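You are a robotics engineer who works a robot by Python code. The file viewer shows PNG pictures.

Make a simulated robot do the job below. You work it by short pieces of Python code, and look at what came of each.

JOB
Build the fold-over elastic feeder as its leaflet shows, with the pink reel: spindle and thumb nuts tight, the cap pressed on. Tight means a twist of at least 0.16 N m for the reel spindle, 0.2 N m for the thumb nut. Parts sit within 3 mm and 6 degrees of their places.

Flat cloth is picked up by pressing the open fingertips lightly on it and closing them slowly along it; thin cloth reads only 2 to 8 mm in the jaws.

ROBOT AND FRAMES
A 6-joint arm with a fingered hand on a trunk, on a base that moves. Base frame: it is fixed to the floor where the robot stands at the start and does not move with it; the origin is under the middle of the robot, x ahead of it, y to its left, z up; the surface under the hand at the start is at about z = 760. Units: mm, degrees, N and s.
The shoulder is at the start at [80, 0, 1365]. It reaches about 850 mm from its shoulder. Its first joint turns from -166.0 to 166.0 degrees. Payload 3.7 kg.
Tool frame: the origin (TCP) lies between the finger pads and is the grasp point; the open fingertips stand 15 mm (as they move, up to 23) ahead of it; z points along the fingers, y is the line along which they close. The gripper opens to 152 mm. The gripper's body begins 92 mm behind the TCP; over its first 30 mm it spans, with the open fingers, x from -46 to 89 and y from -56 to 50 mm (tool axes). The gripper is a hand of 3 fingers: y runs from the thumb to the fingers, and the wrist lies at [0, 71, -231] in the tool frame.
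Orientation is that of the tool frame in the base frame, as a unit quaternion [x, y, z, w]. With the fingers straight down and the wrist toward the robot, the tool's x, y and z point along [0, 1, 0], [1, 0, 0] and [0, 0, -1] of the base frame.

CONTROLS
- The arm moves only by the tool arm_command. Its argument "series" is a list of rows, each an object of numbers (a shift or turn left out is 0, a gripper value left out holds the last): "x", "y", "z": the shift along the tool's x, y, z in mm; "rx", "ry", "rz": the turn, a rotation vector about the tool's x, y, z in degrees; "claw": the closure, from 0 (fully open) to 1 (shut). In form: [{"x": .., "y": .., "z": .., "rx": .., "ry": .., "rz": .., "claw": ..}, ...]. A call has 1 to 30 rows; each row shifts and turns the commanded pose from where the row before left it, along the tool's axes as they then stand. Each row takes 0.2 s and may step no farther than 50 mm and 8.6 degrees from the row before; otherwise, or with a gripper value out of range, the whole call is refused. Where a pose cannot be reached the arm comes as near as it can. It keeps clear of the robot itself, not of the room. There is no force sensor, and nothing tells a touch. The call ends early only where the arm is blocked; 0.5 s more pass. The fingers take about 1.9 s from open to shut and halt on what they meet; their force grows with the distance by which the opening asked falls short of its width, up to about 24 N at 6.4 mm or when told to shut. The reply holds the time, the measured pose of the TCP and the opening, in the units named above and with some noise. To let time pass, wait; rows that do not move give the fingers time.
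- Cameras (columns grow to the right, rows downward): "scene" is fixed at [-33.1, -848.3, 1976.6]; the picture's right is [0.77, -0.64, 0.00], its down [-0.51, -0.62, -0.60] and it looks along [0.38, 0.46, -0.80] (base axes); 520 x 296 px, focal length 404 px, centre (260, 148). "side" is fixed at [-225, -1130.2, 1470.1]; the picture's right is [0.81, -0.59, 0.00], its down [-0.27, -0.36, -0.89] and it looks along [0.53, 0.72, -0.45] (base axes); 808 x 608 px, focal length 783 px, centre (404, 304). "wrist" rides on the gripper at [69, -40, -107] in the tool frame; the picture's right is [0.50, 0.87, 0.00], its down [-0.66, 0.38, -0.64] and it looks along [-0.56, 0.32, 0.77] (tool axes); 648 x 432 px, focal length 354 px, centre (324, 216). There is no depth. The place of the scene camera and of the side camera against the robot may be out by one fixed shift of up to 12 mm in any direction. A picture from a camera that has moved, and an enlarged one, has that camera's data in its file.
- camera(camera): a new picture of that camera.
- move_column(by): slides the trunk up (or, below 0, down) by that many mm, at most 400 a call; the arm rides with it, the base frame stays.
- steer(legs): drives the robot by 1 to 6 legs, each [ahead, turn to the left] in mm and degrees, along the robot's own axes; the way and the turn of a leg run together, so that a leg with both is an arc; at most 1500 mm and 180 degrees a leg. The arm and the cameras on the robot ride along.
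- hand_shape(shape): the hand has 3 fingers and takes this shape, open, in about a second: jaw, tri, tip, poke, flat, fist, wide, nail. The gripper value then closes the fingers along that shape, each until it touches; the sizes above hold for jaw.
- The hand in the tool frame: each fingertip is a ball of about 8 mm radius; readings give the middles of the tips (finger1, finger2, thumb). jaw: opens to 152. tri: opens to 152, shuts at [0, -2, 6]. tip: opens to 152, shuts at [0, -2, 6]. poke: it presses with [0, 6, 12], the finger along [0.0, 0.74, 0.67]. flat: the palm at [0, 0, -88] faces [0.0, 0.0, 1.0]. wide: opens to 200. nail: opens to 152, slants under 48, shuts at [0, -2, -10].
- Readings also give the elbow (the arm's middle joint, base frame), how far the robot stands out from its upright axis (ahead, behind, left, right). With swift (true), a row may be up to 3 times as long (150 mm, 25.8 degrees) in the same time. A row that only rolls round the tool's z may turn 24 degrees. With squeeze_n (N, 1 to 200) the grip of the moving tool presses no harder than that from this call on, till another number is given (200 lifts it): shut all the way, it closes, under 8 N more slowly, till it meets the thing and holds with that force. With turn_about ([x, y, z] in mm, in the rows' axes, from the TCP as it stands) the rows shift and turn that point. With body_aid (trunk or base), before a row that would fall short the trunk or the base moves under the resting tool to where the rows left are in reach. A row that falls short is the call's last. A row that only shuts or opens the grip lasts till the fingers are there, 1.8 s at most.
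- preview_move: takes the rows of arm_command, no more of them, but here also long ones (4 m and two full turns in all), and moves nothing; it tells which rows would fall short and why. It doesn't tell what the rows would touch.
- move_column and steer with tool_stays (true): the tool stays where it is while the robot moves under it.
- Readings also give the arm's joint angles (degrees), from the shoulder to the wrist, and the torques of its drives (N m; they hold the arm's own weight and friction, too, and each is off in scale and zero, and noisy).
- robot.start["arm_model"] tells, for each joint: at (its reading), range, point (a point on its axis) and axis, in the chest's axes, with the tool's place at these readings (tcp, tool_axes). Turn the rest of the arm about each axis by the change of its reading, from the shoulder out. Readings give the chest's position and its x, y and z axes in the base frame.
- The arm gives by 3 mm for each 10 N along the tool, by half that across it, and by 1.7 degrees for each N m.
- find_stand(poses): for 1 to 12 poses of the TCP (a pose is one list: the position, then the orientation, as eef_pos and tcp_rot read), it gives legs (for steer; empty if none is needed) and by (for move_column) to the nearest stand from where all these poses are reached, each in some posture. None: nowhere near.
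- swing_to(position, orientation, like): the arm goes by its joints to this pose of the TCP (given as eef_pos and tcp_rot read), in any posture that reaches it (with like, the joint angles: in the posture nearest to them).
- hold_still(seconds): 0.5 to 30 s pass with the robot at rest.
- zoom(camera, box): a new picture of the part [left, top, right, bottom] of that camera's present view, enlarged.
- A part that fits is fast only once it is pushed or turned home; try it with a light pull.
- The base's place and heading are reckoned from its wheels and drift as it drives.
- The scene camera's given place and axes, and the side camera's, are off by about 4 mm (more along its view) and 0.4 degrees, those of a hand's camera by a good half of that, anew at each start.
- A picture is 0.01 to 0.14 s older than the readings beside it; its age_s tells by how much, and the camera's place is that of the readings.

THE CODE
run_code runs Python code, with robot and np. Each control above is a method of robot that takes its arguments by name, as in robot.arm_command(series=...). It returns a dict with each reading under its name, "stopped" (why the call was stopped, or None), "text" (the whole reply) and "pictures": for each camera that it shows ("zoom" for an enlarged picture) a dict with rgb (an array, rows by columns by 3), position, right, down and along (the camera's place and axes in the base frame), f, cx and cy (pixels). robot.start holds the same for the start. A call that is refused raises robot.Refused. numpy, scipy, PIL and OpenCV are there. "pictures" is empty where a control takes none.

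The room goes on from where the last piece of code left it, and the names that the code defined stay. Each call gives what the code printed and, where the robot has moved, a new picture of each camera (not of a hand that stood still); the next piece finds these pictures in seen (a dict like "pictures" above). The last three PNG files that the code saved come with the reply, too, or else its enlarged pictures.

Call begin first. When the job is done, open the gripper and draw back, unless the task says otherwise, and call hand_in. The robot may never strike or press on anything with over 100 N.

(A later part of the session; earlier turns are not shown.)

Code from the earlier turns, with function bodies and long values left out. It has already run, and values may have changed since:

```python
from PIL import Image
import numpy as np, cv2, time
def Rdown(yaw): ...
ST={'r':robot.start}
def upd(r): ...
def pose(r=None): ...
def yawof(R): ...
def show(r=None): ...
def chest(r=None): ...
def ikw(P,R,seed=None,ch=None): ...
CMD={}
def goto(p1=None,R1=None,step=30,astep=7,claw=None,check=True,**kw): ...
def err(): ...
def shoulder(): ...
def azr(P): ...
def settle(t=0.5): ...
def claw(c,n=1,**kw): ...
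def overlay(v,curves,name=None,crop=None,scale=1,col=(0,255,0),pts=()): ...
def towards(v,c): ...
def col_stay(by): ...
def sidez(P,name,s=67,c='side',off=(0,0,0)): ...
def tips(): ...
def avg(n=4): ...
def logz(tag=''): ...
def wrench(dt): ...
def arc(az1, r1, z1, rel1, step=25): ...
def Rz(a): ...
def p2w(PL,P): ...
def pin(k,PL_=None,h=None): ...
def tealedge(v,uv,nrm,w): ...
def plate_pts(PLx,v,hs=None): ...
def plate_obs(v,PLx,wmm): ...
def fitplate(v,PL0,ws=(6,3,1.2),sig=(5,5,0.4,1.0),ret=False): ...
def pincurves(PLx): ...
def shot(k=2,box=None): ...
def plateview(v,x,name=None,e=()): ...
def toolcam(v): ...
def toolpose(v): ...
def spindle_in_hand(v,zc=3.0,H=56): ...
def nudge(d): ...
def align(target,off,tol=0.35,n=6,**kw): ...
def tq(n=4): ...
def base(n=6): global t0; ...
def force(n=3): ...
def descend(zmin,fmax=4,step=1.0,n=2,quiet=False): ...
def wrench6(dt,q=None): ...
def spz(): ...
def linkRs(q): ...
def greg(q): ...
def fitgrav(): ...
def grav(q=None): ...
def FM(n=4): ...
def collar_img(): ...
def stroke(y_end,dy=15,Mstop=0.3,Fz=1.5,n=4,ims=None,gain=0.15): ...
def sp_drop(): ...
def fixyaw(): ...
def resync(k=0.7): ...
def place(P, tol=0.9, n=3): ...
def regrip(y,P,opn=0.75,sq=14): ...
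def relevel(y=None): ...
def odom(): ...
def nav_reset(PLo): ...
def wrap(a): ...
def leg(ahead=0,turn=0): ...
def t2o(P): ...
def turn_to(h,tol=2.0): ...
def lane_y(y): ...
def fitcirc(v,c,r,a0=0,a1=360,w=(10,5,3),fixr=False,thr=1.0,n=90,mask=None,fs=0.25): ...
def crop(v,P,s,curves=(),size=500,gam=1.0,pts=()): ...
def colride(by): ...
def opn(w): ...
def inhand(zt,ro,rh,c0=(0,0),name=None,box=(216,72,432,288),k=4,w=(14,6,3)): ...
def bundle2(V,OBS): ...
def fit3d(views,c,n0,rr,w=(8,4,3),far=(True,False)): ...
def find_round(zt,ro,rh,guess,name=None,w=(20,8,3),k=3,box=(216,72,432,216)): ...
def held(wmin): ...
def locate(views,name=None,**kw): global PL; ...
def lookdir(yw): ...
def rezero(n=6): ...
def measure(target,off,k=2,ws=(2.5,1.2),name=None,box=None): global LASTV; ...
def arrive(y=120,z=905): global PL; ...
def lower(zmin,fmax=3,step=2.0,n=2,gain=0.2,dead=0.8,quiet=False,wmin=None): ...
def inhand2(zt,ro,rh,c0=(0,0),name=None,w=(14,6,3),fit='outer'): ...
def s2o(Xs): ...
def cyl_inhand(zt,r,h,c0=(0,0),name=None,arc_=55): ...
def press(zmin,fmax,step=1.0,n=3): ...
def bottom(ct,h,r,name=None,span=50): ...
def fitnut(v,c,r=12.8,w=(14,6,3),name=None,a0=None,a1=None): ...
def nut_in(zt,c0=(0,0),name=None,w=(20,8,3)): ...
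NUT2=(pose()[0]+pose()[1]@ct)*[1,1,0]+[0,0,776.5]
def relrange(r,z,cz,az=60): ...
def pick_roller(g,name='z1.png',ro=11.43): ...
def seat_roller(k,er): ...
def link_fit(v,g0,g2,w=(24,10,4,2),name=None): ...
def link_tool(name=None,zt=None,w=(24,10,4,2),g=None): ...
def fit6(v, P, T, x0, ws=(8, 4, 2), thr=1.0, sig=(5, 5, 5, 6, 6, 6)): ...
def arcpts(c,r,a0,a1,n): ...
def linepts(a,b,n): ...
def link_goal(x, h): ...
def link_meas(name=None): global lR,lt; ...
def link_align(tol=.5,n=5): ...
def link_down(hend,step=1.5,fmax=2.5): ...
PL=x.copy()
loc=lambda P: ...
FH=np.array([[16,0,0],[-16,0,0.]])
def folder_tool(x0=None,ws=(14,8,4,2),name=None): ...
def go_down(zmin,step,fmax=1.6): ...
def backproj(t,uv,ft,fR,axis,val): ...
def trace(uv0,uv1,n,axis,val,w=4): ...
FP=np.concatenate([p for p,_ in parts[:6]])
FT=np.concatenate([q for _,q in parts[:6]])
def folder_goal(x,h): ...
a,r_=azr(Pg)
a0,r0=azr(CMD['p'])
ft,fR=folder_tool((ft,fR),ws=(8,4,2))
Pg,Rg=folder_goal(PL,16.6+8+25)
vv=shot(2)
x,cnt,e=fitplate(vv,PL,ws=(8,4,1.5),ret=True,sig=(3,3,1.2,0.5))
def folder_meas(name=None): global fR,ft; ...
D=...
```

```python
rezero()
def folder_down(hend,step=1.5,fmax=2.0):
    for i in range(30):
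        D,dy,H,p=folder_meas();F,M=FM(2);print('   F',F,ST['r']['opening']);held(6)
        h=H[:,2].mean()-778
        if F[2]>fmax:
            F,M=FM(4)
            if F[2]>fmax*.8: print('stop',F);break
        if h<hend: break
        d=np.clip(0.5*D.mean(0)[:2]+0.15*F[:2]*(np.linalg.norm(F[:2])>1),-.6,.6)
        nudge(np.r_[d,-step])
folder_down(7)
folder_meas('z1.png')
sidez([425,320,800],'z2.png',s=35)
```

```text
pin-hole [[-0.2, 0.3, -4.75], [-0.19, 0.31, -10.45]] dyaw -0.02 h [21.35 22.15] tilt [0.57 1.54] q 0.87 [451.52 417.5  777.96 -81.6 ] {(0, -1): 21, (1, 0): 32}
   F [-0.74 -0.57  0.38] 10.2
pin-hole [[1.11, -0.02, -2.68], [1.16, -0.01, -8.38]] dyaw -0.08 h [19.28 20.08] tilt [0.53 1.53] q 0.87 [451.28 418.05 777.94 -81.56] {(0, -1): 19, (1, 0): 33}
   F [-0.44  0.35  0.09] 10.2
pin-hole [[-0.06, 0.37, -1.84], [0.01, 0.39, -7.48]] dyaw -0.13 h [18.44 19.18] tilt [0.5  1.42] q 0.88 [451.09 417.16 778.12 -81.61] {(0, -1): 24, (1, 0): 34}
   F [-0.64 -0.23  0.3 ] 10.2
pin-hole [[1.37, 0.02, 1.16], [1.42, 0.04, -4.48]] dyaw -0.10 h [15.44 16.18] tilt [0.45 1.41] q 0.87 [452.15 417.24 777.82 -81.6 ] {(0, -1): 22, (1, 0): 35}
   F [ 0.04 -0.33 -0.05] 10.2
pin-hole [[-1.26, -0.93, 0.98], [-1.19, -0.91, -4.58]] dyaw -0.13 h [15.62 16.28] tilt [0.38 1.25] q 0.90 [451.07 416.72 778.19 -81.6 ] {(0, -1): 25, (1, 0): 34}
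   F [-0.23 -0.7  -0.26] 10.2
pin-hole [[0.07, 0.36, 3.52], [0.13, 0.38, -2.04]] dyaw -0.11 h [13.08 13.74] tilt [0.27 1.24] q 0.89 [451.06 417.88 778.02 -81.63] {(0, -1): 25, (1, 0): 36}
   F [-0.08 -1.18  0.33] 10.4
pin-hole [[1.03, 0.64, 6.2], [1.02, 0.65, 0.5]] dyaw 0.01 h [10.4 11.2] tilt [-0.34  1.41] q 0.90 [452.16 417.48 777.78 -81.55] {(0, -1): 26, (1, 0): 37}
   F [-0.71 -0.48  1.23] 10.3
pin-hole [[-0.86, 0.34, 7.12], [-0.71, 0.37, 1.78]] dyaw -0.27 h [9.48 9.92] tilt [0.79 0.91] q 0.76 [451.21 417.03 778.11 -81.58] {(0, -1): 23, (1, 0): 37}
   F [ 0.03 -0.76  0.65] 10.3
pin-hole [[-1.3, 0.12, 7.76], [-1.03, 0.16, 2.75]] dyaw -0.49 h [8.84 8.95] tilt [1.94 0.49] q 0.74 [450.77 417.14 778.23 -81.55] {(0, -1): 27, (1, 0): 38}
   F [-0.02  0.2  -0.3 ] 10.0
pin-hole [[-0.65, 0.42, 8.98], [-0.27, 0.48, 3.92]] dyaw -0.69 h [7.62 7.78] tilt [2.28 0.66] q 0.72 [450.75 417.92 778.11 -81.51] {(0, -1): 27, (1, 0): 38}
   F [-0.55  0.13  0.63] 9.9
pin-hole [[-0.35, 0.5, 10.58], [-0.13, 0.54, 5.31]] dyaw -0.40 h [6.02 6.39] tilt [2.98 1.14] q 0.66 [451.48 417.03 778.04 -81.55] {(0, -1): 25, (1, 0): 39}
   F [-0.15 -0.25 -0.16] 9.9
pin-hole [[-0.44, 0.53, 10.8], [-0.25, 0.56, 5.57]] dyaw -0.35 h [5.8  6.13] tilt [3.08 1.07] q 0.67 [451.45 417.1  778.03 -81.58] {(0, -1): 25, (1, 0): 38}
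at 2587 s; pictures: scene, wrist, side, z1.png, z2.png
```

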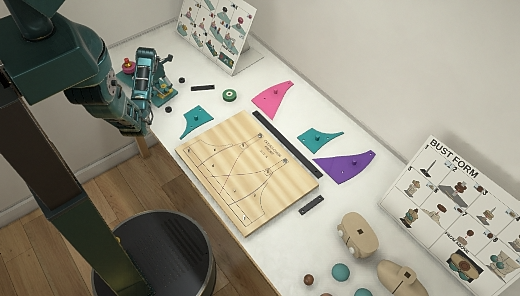

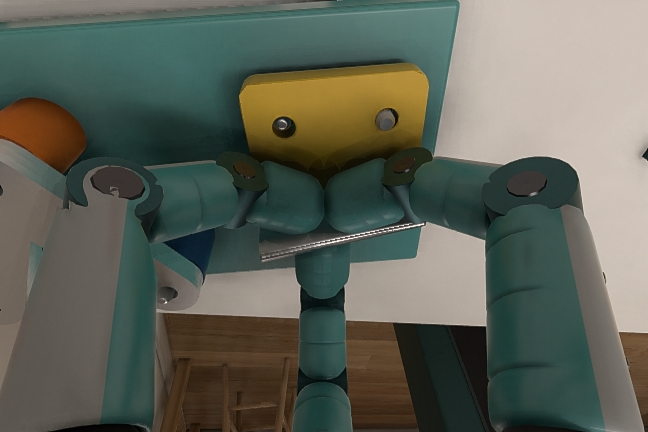

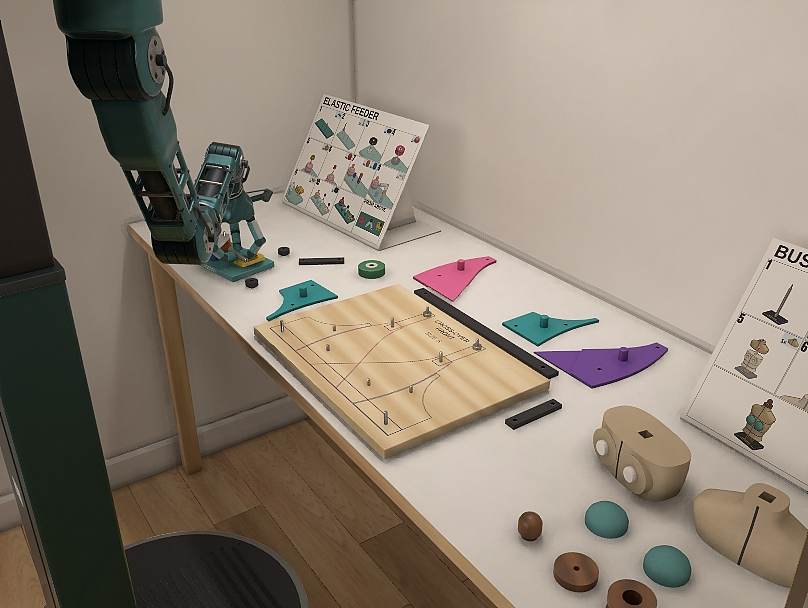

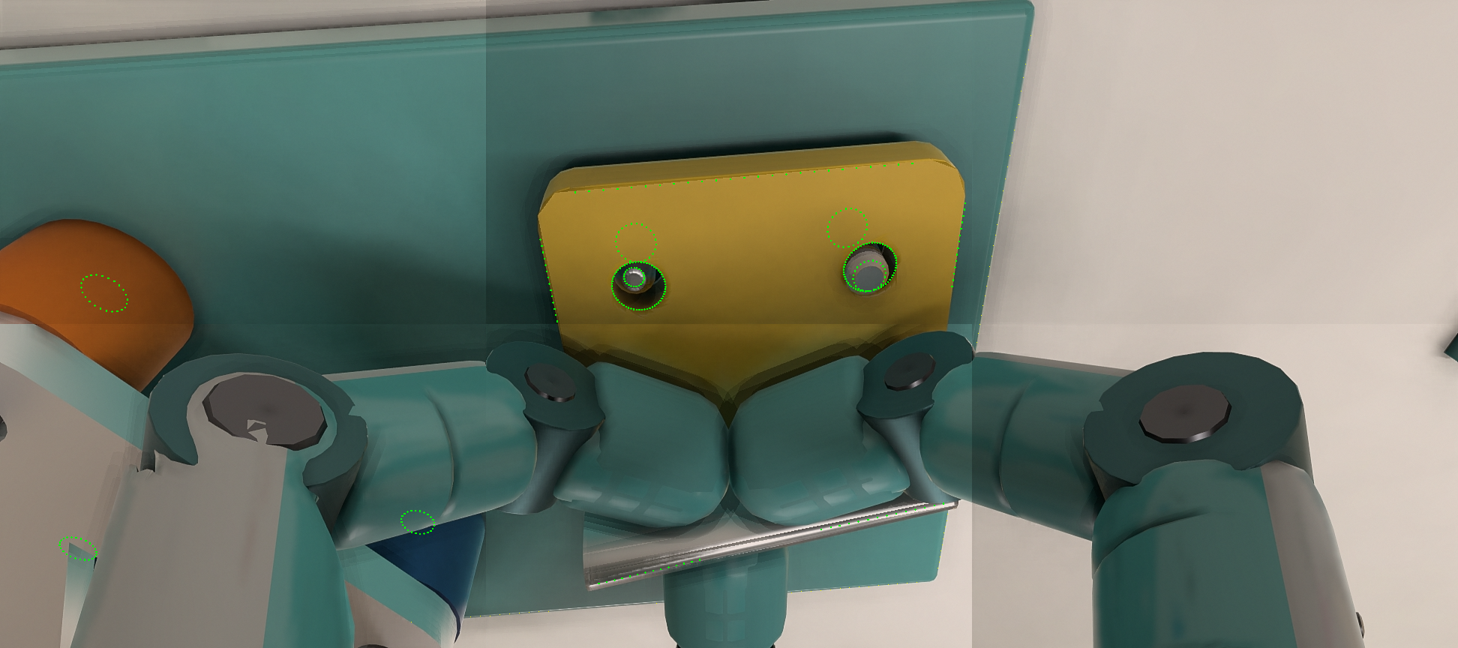

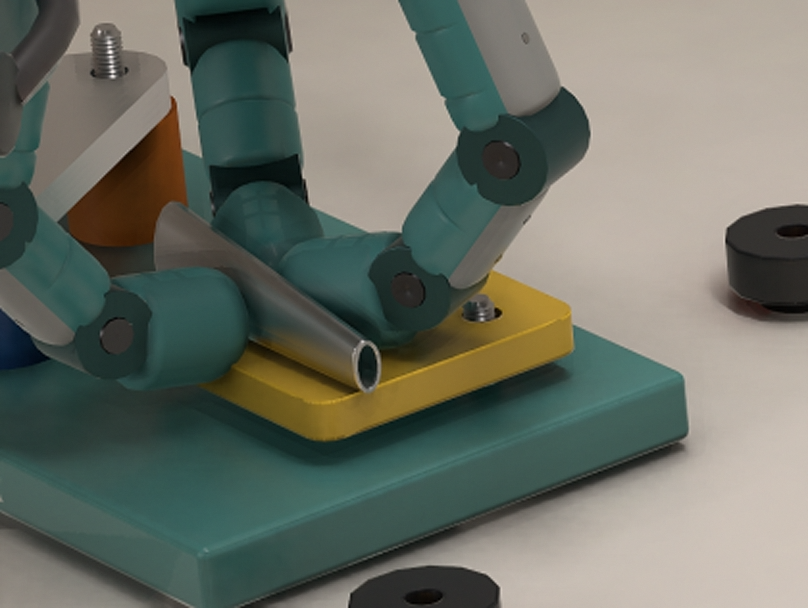

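```python
F=lower(CMD['p'][2]-9,fmax=3,step=1.0)
print(pose()[0])
sidez([425,320,800],'z1.png',s=35)
if F[2]>2:
    nudge([0,0,1.2]);opn(26);settle();resync(.7);print(FM(2)[0],tips())
    goto(CMD['p']+[0,0,10],step=3,check=False);print(FM(2)[0])
    goto(np.r_[CMD['p'][:2],850],step=6,check=False);relevel(250)
    opn(44)
    vv=shot(3,(108,0,540,288));Image.fromarray(vv['rgb']).save('z2.png')
    sidez([425,320,800],'z3.png',s=35)
show()
```

```text
z 786.8 [460.8 322.6 785.3] F [ 0.16  0.02 -0.16] 9.9
z 785.8 [461.7 323.4 783.8] F [-0.37  0.2   0.44] 9.9
z 784.8 [461.7 323.4 783.8] F [-0.57 -0.54  0.99] 9.9
z 783.8 [460.3 323.6 781.8] F [-0.04 -0.02  0.38] 9.9
z 782.8 [462.  322.5 781.3] F [ 0.41 -0.13  0.06] 9.7
z 781.8 [461.9 322.6 781. ] F [0.24 0.22 2.36] 10.2
z 780.8 [460.7 324.6 779.9] F [ 0.36 -0.06  2.71] 10.2
z 779.8 [460.7 324.6 779.7] F [ 0.24 -0.69  4.56] 10.3
stop F [-0.25 -0.34  3.7 ]
[460.7 324.6 779.8]
[-0.03  0.7   4.76] [[ 19.6  10.7  -9.2]
 [-20.5  12.2 -10.1]
 [ -0.1 -20.  -11.2]]
[-0.44  0.03  0.51]
t 2614.3 p [461.7 323.3 845.9] yaw -110.3 z [  0.1  -0.1 -57.3] open 45.9 q [-46.0, 20.4, 0.0, 100.7, 15.8, -84.0, 158.3] base [75.4, -18.9, -1.4] chest [76.2, -17.6, 1279.6]
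at 2614 s; pictures: scene, wrist, side, z1.png, z2.png, z3.png
```

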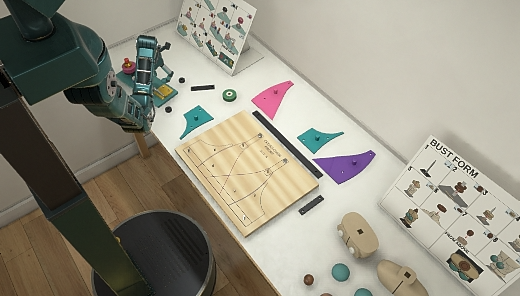

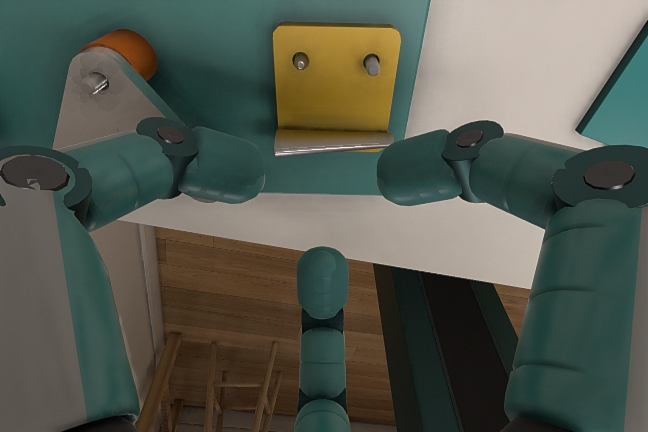

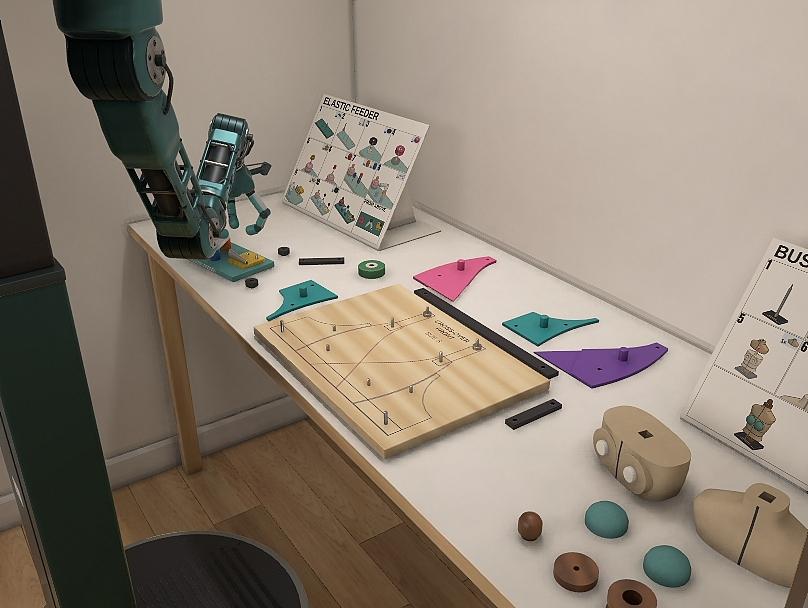

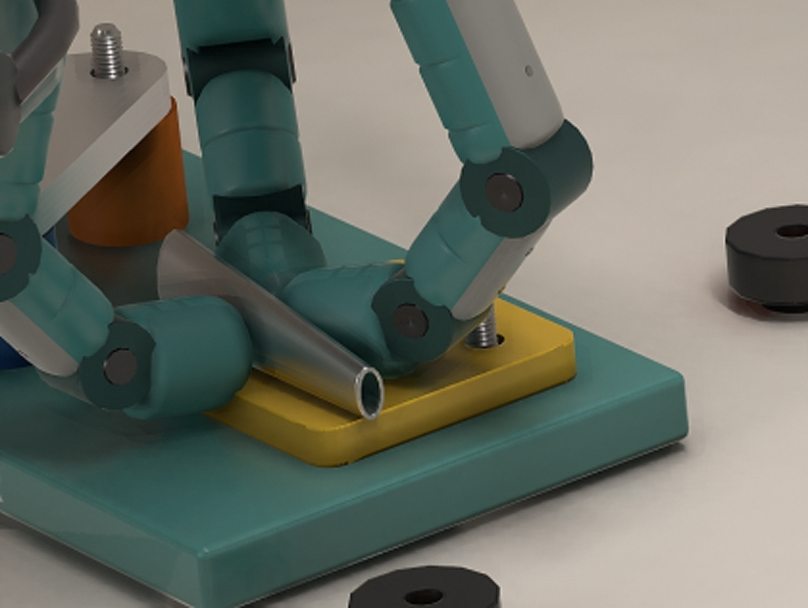

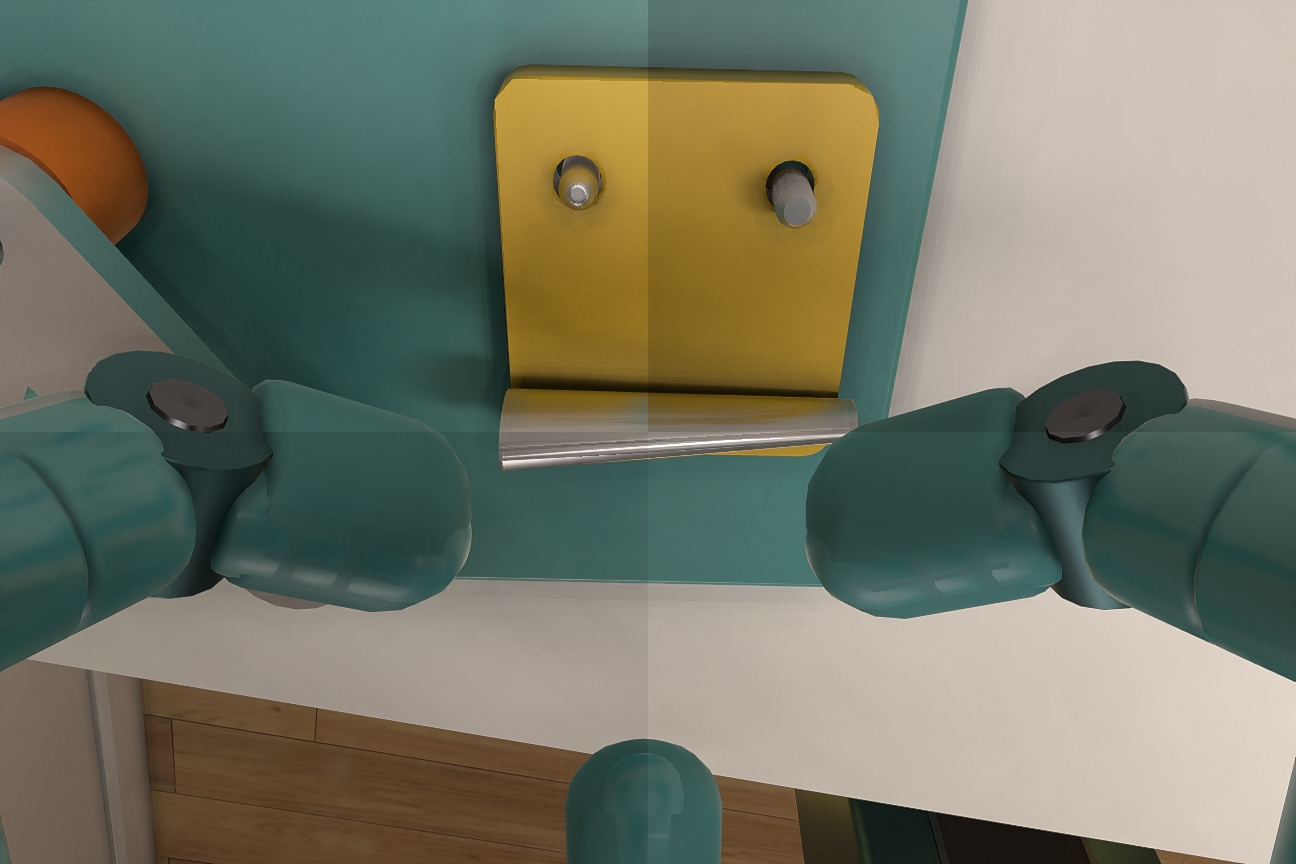

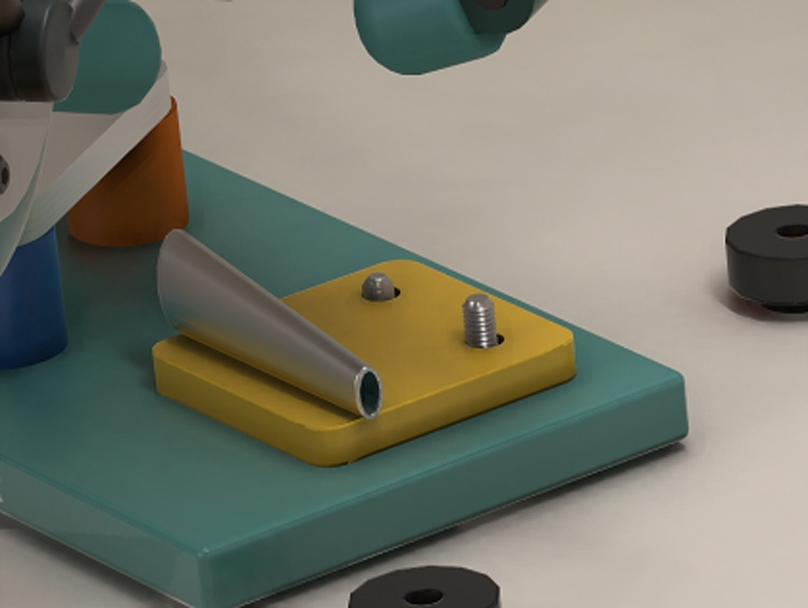

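```python
goto(np.r_[CMD['p'][:2],880],step=15)
upd(robot.hand_shape(shape='tri'));opn(44)
PLold=np.array([452.43,415.96,778,-81.4])
N=p2w(PL,(NUT2-PLold[:3])@Rz(PLold[3]));print(N,azr(N),azr(pin('M')),azr(pin('F2')))
c0,CA=chest();s=shoulder()
def mrange(P,cz):
    a=azr(P)[0];ok=[]
    for rel in range(185,312,6):
        q,e=ikw(P,Rdown(a+rel),ch=(np.r_[c0[:2],cz],CA))
        if e<0.3: ok.append(rel)
    return (min(ok),max(ok)) if ok else None
for cz in (1200,1230,1260,1290,1320): print(cz,mrange(np.r_[N[:2],777],cz),mrange(np.r_[pin('M')[:2],828],cz),mrange(np.r_[pin('M')[:2],840],cz),mrange(np.r_[pin('F2')[:2],803],cz),mrange(np.r_[pin('F2')[:2],818],cz))
```

```text
[575.95 336.33 776.5 ] (np.float64(40.29438521459583), np.float64(550.3548144706668)) (np.float64(53.763095930560205), np.float64(540.8629296474651)) (np.float64(43.936425208887144), np.float64(469.4673407667925))
1200 (191, 287) (191, 311) (191, 281) (191, 263) (191, 263)
1230 (191, 275) (191, 299) (191, 305) (191, 275) (191, 269)
1260 (191, 263) (191, 293) (191, 293) (191, 281) (191, 275)
1290 (191, 251) (191, 281) (191, 287) (191, 293) (191, 287)
1320 (191, 239) (191, 269) (191, 275) (191, 311) (191, 305)
at 2619 s; pictures: scene, wrist, side
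```

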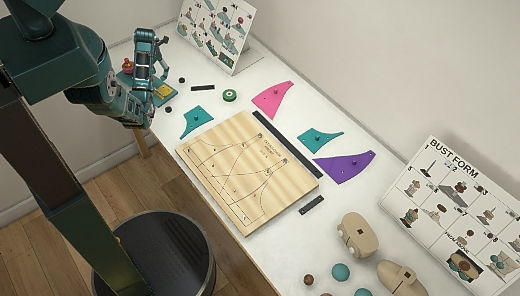

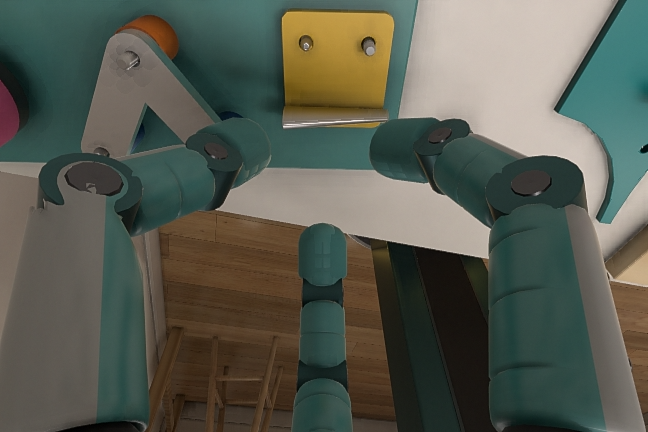

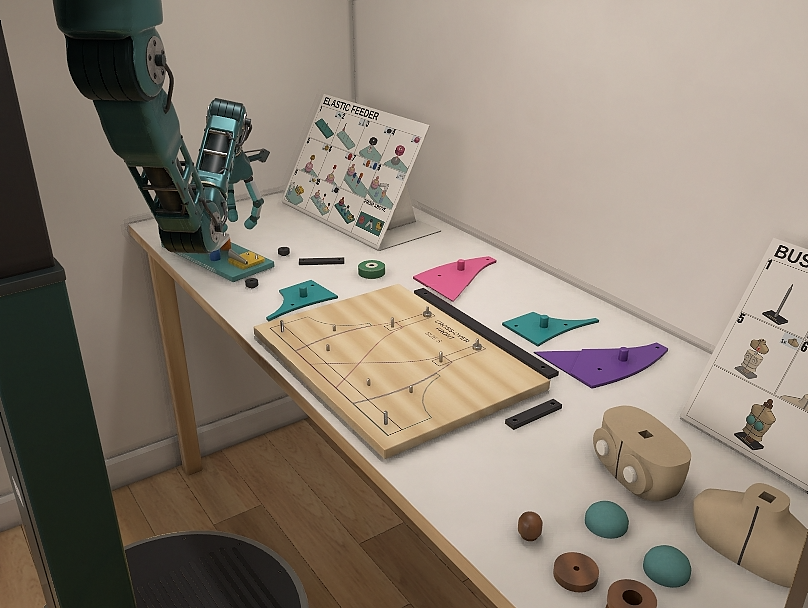

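```python
goto(np.r_[N[:2],900],288,step=18)
colride(-40)
def pick_nut(N,name='z1.png'):
    opn(44)
    goto(np.r_[N[:2],815],step=12);relevel();settle()
    v=shot(3,(216,72,432,216));cN,ap,fd,ch=fitnut(v,np.r_[N[:2],776.5],w=(24,10,4));p,R=toolpose(v);print(ch-p)
    if np.linalg.norm(ch[:2]-N[:2])>6: raise RuntimeError('off')
    nudge(np.r_[(ch-p)[:2],0])
    goto(np.r_[CMD['p'][:2],781+CMD['p'][2]-pose()[0][2]],step=8,check=False);settle()
    ct=nut_in(4.5);p,R=pose()
    if np.linalg.norm(ct[:2])>4: raise RuntimeError('off')
    nudge(R@np.r_[ct[:2]-[.5,.7],0]+[0,0,-(ct[2]-0.7)]);settle();print(pose()[0])
    ct0=nut_in(0.7,c0=(.5,.7))
    claw(1.0,squeeze_n=10);settle();print(tips(),ST['r']['opening']);held(17)
    goto(CMD['p']+[0,0,24],step=4,check=False);settle();held(17)
    return nut_in(0.3,c0=(.7,1),name=name)
ct=pick_nut(N);show()
```

```text
hole [577.39 337.44 776.5 ] 3.02 0.83 poly [578.03 337.9  776.5 ] apothem 13.10 flat dir 28.2 inl 0.66
[  3.66   0.91 -36.22]
hole [-0.96 -1.14  4.5 ] 3.33 1.0 outer [-0.87 -1.19  4.5 ] 13.24 1.0 -> top centre [-0.22 -1.55  3.32] open 41.9
[577.6 339.4 779.1]
hole [0.28 0.83 0.7 ] 3.3 1.0 outer [0.43 0.76 0.7 ] 13.09 1.0 -> top centre [0.23 0.87 0.78] open 41.9
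[[ 17.1   9.9   5.9]
 [-17.   10.5   6.4]
 [  0.1 -17.4   5. ]] 20.7
hole [1.19 0.63 0.3 ] 3.16 0.98 outer [1.24 0.79 0.3 ] 13.11 0.89 -> top centre [1.24 0.6  0.22] open 19.2
t 2634.0 p [578.3 339.9 802.9] yaw -72.2 z [  0.2   0.1 -57.3] open 19.2 q [-34.6, 44.8, 0.0, 54.3, 38.4, -87.1, 107.4] base [75.4, -18.9, -1.4] chest [75.8, -16.7, 1242.2]
at 2634 s; pictures: scene, wrist, side, z1.png
```

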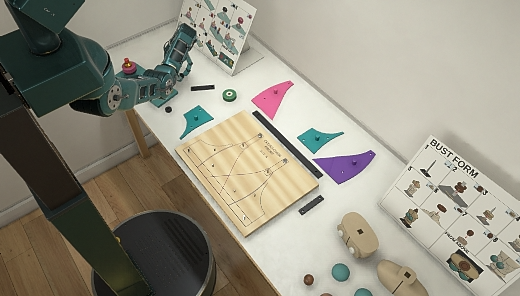

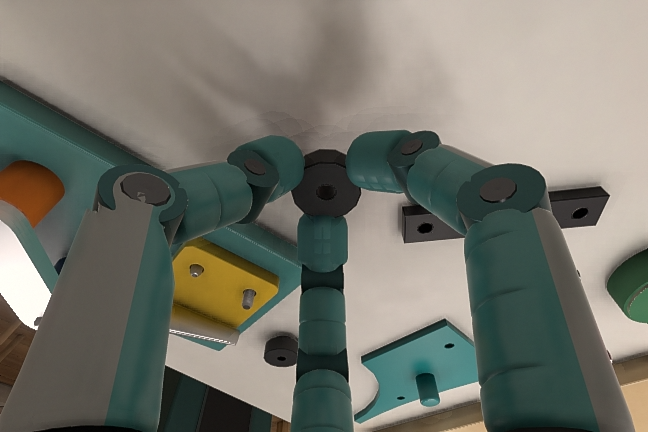

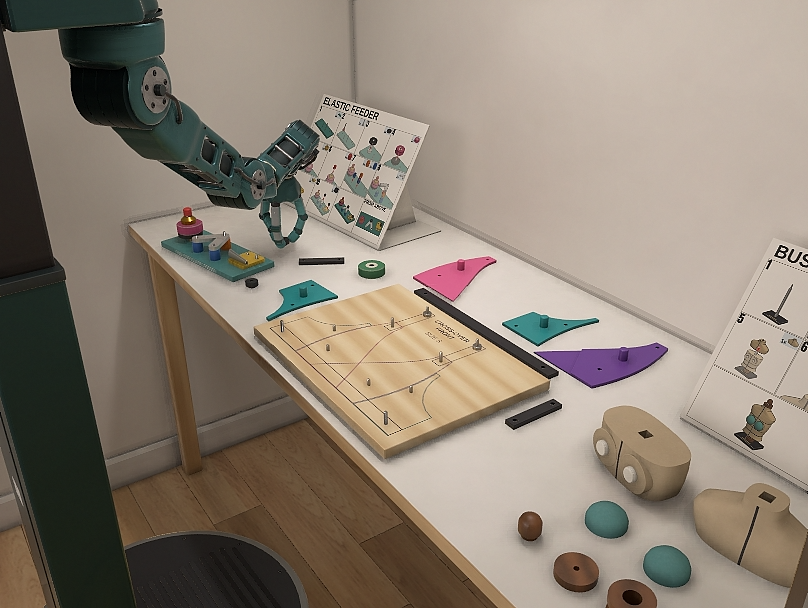

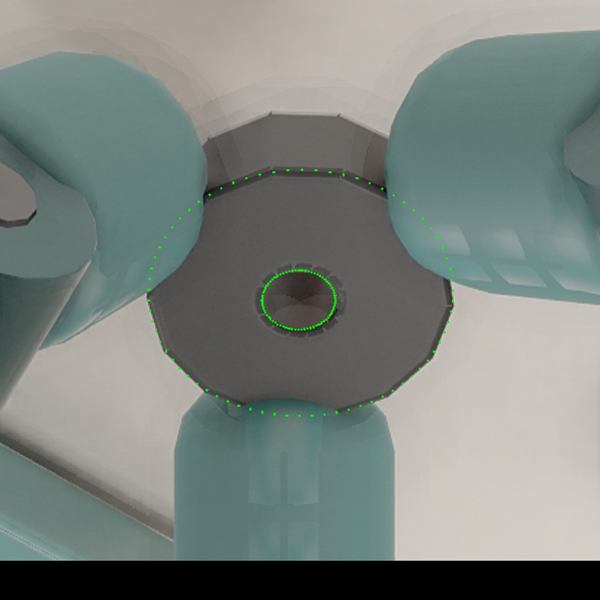

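```python
OFF=ct+[0,0,14.5]
PM=pin('M');azM=azr(PM)[0];yw=azM+285
goto(np.r_[CMD['p'][:2],858],step=10)
goto(np.r_[(PM-Rdown(yw)@OFF)[:2],858],yw,step=12,astep=4);relevel();held(17);fixyaw()
place(np.r_[(PM-Rdown(yw)@OFF)[:2],PM[2]+OFF[2]+22])
ct=nut_in(0.3,c0=ct[:2]);OFF=ct+[0,0,14.5]
er,x,cnt=measure(lambda x:pin('M',x),OFF,ws=(6,3,1.2),name='z2.png');print(er,x,cnt);show();print(err())
sidez([415,400,825],'z1.png',s=35)
```

```text
hole [0.98 1.08 0.3 ] 3.28 0.93 outer [1.26 0.99 0.3 ] 13.12 0.77 -> top centre [1.09 1.02 0.14] open 20.2
[  0.01   0.95 -21.43] [450.79 417.35 777.44 -81.54] {(0, 1): 67, (0, -1): 59, (1, 0): 31}
t 2641.8 p [473.7 415.2 854.5] yaw -21.5 z [ -0.1  -0.2 -57.3] open 20.4 q [-48.2, 54.5, 0.0, 45.7, 40.1, -111.9, 79.9] base [75.4, -18.9, -1.4] chest [75.7, -16.7, 1242.2]
(array([-1.19, -0.52, -0.72]), array([-0.22,  0.12, -0.18]))
at 2642 s; pictures: scene, wrist, side, z2.png, z1.png
```

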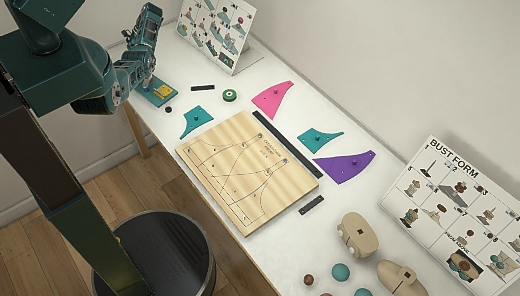

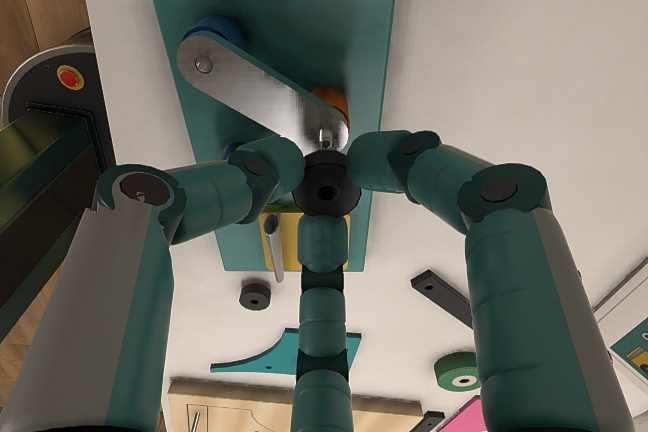

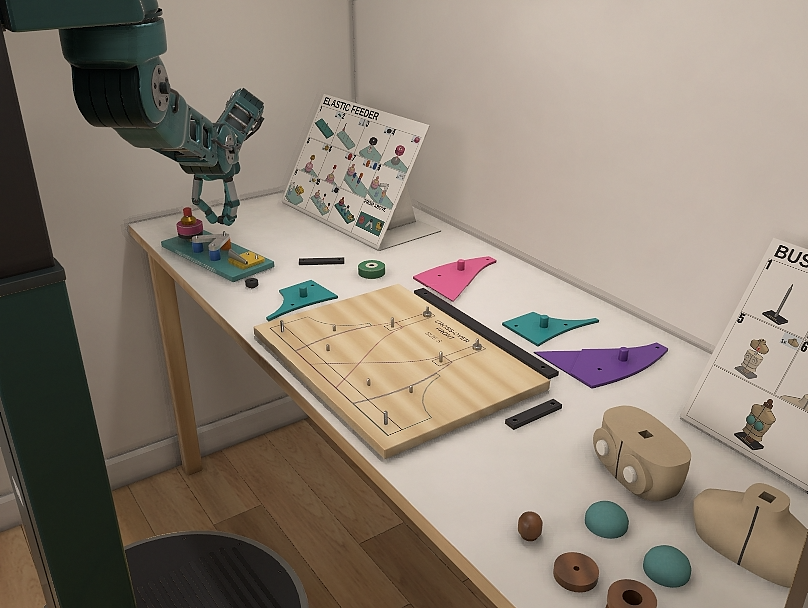

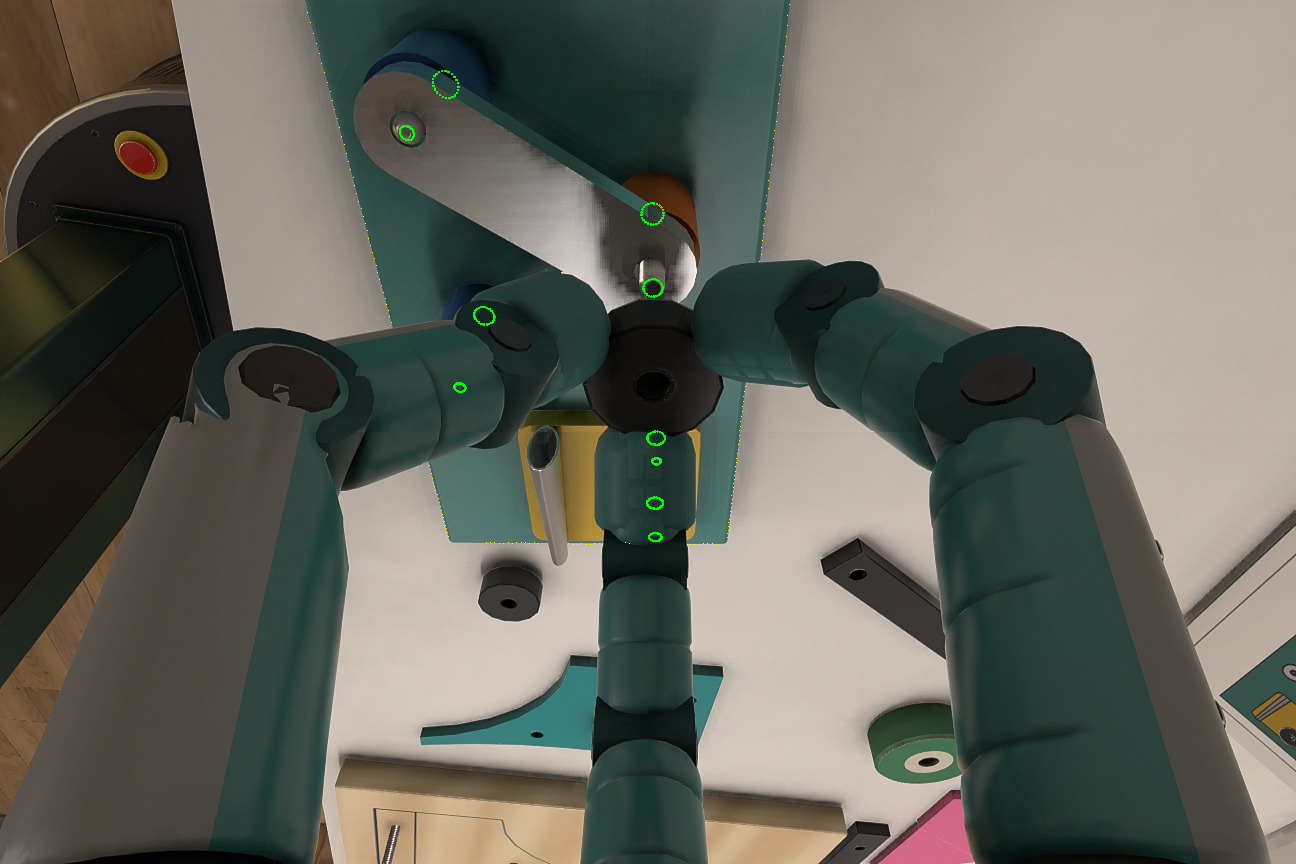

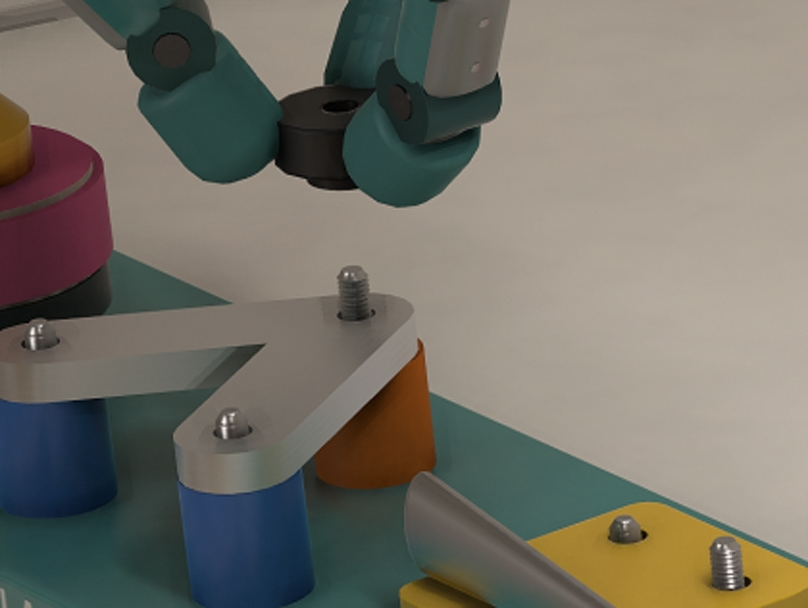

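```python
nudge(np.r_[er[:2],0]);goto(CMD['p']+[0,0,er[2]+3],step=5,check=False)
er=align(lambda x:pin('M',x),OFF,tol=.45,n=6)
rezero()
def nut_down(k,hmin,fmax=2.0,step=0.8):
    for i in range(20):
        er,x,cnt=measure(lambda x:pin(k,x),OFF);F,M=FM(3);print('err',er,'F',F,'z %.1f'%CMD['p'][2],ST['r']['opening'])
        if F[2]>fmax:
            F,M=FM(4)
            if F[2]>fmax*.8: print('stop',F);break
        if er[2]>hmin: break
        nudge(np.r_[np.clip(0.5*er[:2]+0.15*F[:2]*(np.linalg.norm(F[:2])>1),-.6,.6),-step])
    return er
er=nut_down('M',8)
nut_in(0.3,c0=ct[:2],name='z2.png')
sidez([415,400,825],'z1.png',s=35)
```

```text
align [-0.85  0.92 -2.92] plate [450.9  418.25 777.4  -81.59] {(0, 1): 70, (0, -1): 64, (1, 0): 25}
align [-0.03 -0.24 -1.93] plate [450.93 417.03 778.2  -81.51] {(0, 1): 70, (0, -1): 64, (1, 0): 26}
err [ 0.01 -0.21 -1.87] F [-0.04  0.24 -0.33] z 836.8 21.6
err [ 0.01 -0.2  -1.86] F [-0.62  0.56  0.05] z 836.0 21.6
err [-0.15  0.07 -0.75] F [-1.19  1.54  1.37] z 835.2 21.9
err [ 0.01 -0.14 -0.46] F [-0.96  1.5   2.62] z 834.4 21.9
stop [-0.62  0.88  2.39]
hole [0.53 1.24 0.3 ] 3.27 0.9 outer [0.82 1.09 0.3 ] 13.18 0.83 -> top centre [ 0.95  0.99 -0.35] open 22.0
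at 2661 s; pictures: scene, wrist, side, z2.png, z1.png
```

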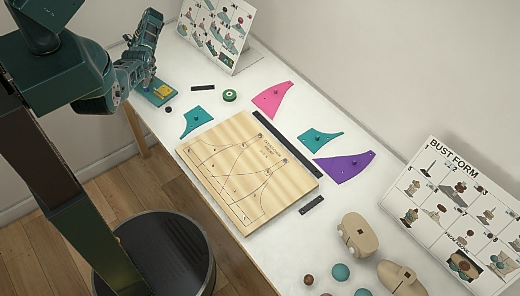

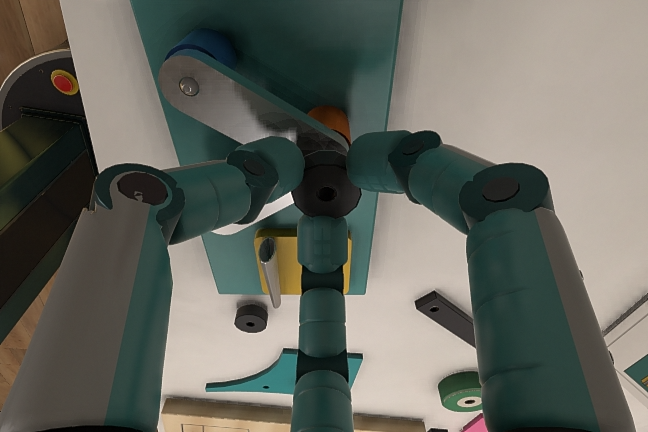

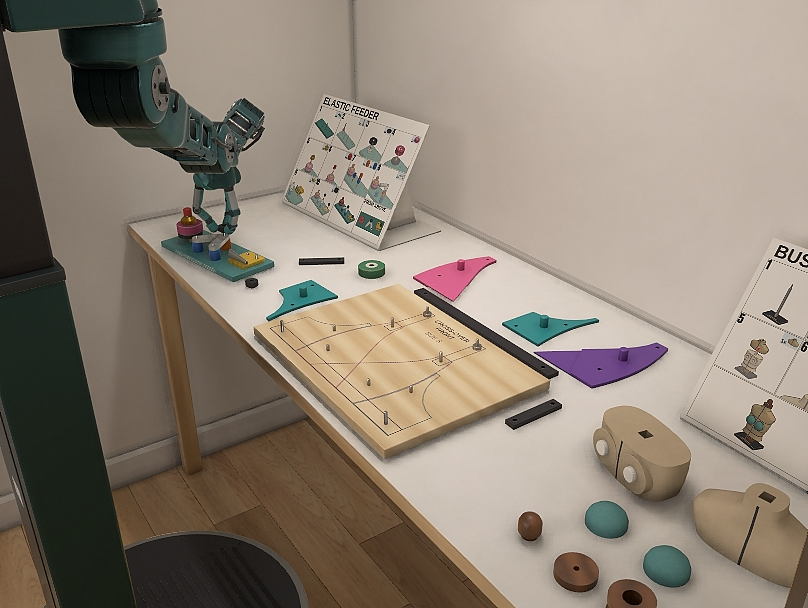

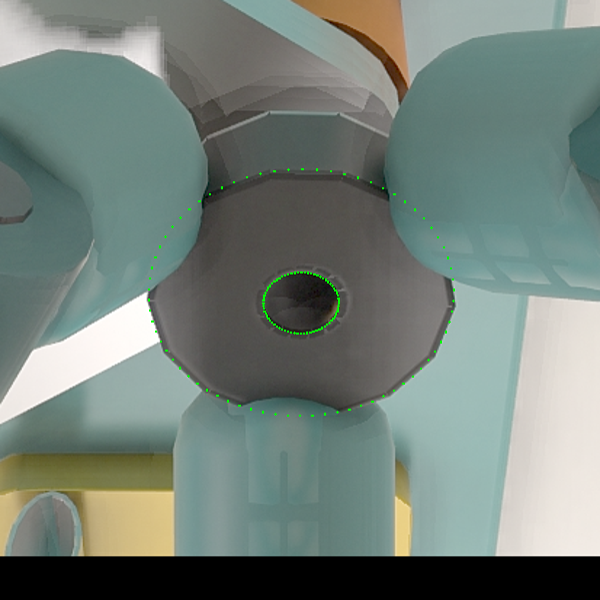

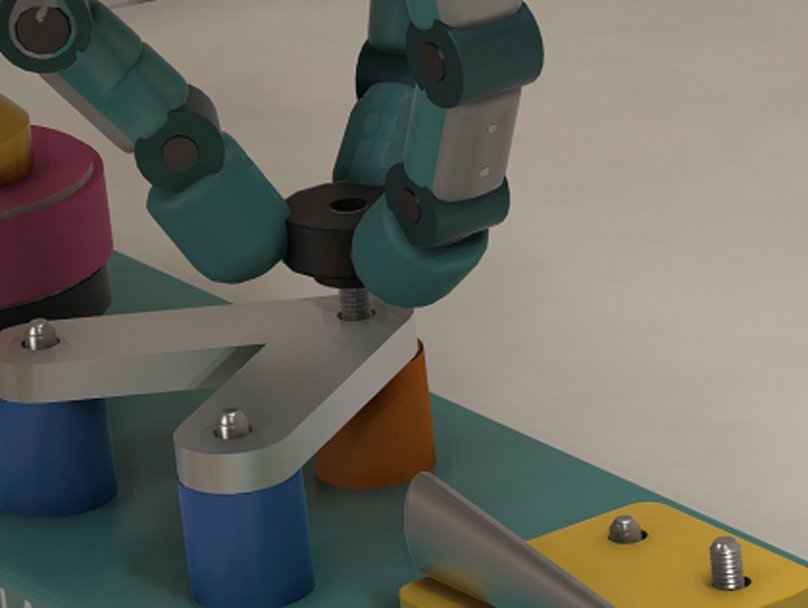

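```python
for i in range(6):
    F,M=FM(4);er,x,cnt=measure(lambda x:pin('M',x),OFF);print('err',er,'F',F,'M',M,CMD['p'])
    nudge(np.r_[np.clip(0.35*F[:2],-.6,.6),np.clip(0.3*(F[2]-2.2),-.6,.6)])
sidez([415,400,825],'z1.png',s=30)
```

```text
err [ 0.05 -0.06 -0.37] F [-0.67  0.69  1.96] M [0.03 0.05 0.03] [473.8  417.65 834.39]
err [ 0.76 -0.43  0.98] F [ 0.4   0.93 -0.57] M [-0.07 -0.05  0.01] [473.57 417.89 834.32]
err [ 0.73 -0.74  1.18] F [-0.21  0.69 -0.14] M [-0.1  -0.08  0.02] [473.71 418.22 833.72]
err [ 0.   -1.32  2.3 ] F [-0.17 -0.11  0.25] M [-0.05 -0.03 -0.01] [473.63 418.46 833.12]
err [ 0.22 -0.96  2.91] F [ 0.13 -0.44 -1.7 ] M [ 0.01 -0.04  0.02] [473.57 418.42 832.54]
err [ 0.47 -0.84  2.94] F [ 1.63  1.88 -2.01] M [-0.07 -0.02 -0.04] [473.62 418.26 831.94]
at 2682 s; pictures: scene, wrist, side, z1.png
```

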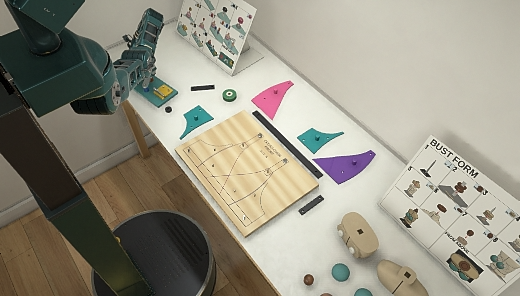

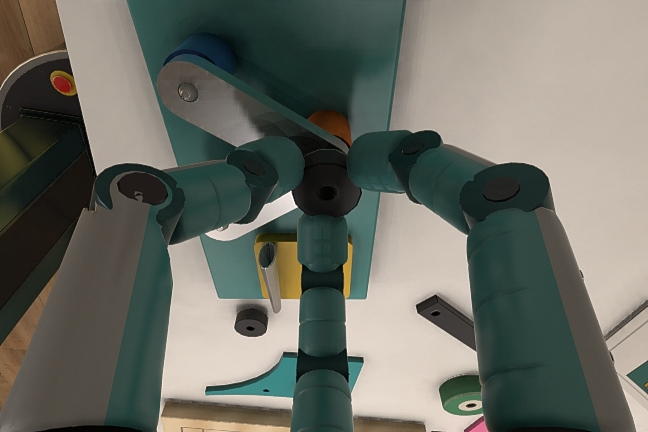

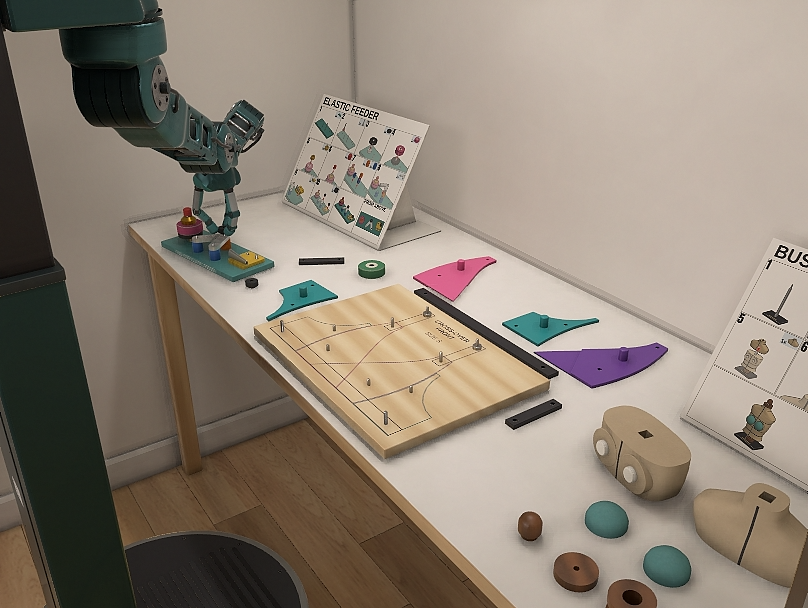

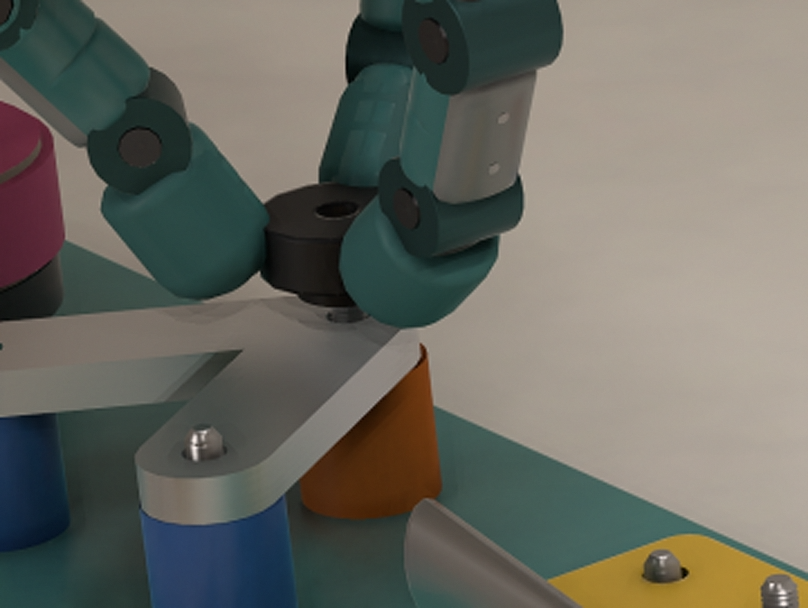

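```python
def stroke2(y_end,piv,dy=15,Mstop=0.28,Fz=1.0,n=3,gain=0.2,quiet=False):
    y=yawof(CMD['R']);y=y_end+(y-y_end)%360;out=[];piv=np.r_[piv[:2],0]
    while y>y_end+0.1:
        step=dy if (not out or out[-1]<0.1) else 5
        y-=min(step,y-y_end);Rn=Rdown(y)
        goto(CMD['p']+CMD['R']@piv-Rn@piv,Rn,astep=5,check=False);F,M=FM(n)
        if M[2]>0.1: F,M=FM(8)
        if not quiet or M[2]>0.1 or np.linalg.norm(F)>5: print('%.0f'%y,'p',pose()[0],'F',F,'Mz %.2f'%M[2],'yawerr %.2f'%err()[1][2],ST['r']['opening'])
        out.append(M[2]);held(14)
        if M[2]>Mstop: break
        if np.linalg.norm(F)>12: print('big force');out.append(9);break
        nudge(np.clip(np.r_[gain*F[:2],0.3*(F[2]-Fz)],-0.7,0.7))
    return out
for i in range(3):
    F,M=FM(3);print(F);nudge(np.clip(np.r_[0.25*F[:2],0.4*(F[2]-1)],-0.8,0.8))
out=stroke2(azM+196,ct)
sidez([415,400,825],'z1.png',s=30)
```

```text
[ 0.26  0.43 -0.34]
[0.16 0.2  0.01]
[-0.23 -0.13  0.4 ]
324 p [473.8 418.9 830.9] F [ 0.03 -0.73  0.28] Mz 0.00 yawerr -0.03 21.4
309 p [474.3 419.7 830.2] F [ 0.24 -2.8  -0.84] Mz 0.08 yawerr 0.12 21.4
294 p [474.6 419.9 829.8] F [ 1.73 -1.51  0.86] Mz 0.02 yawerr -0.02 21.7
279 p [474.4 420.2 830.3] F [ 0.62 -0.22  2.65] Mz -0.07 yawerr -0.07 21.7
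264 p [475.7 420.4 828.8] F [-2.02 -3.56  1.51] Mz 0.06 yawerr 0.02 21.4
250 p [475.8 419.2 829.2] F [0.44 0.53 2.59] Mz -0.03 yawerr 0.05 21.8
at 2713 s; pictures: scene, wrist, side, z1.png
```

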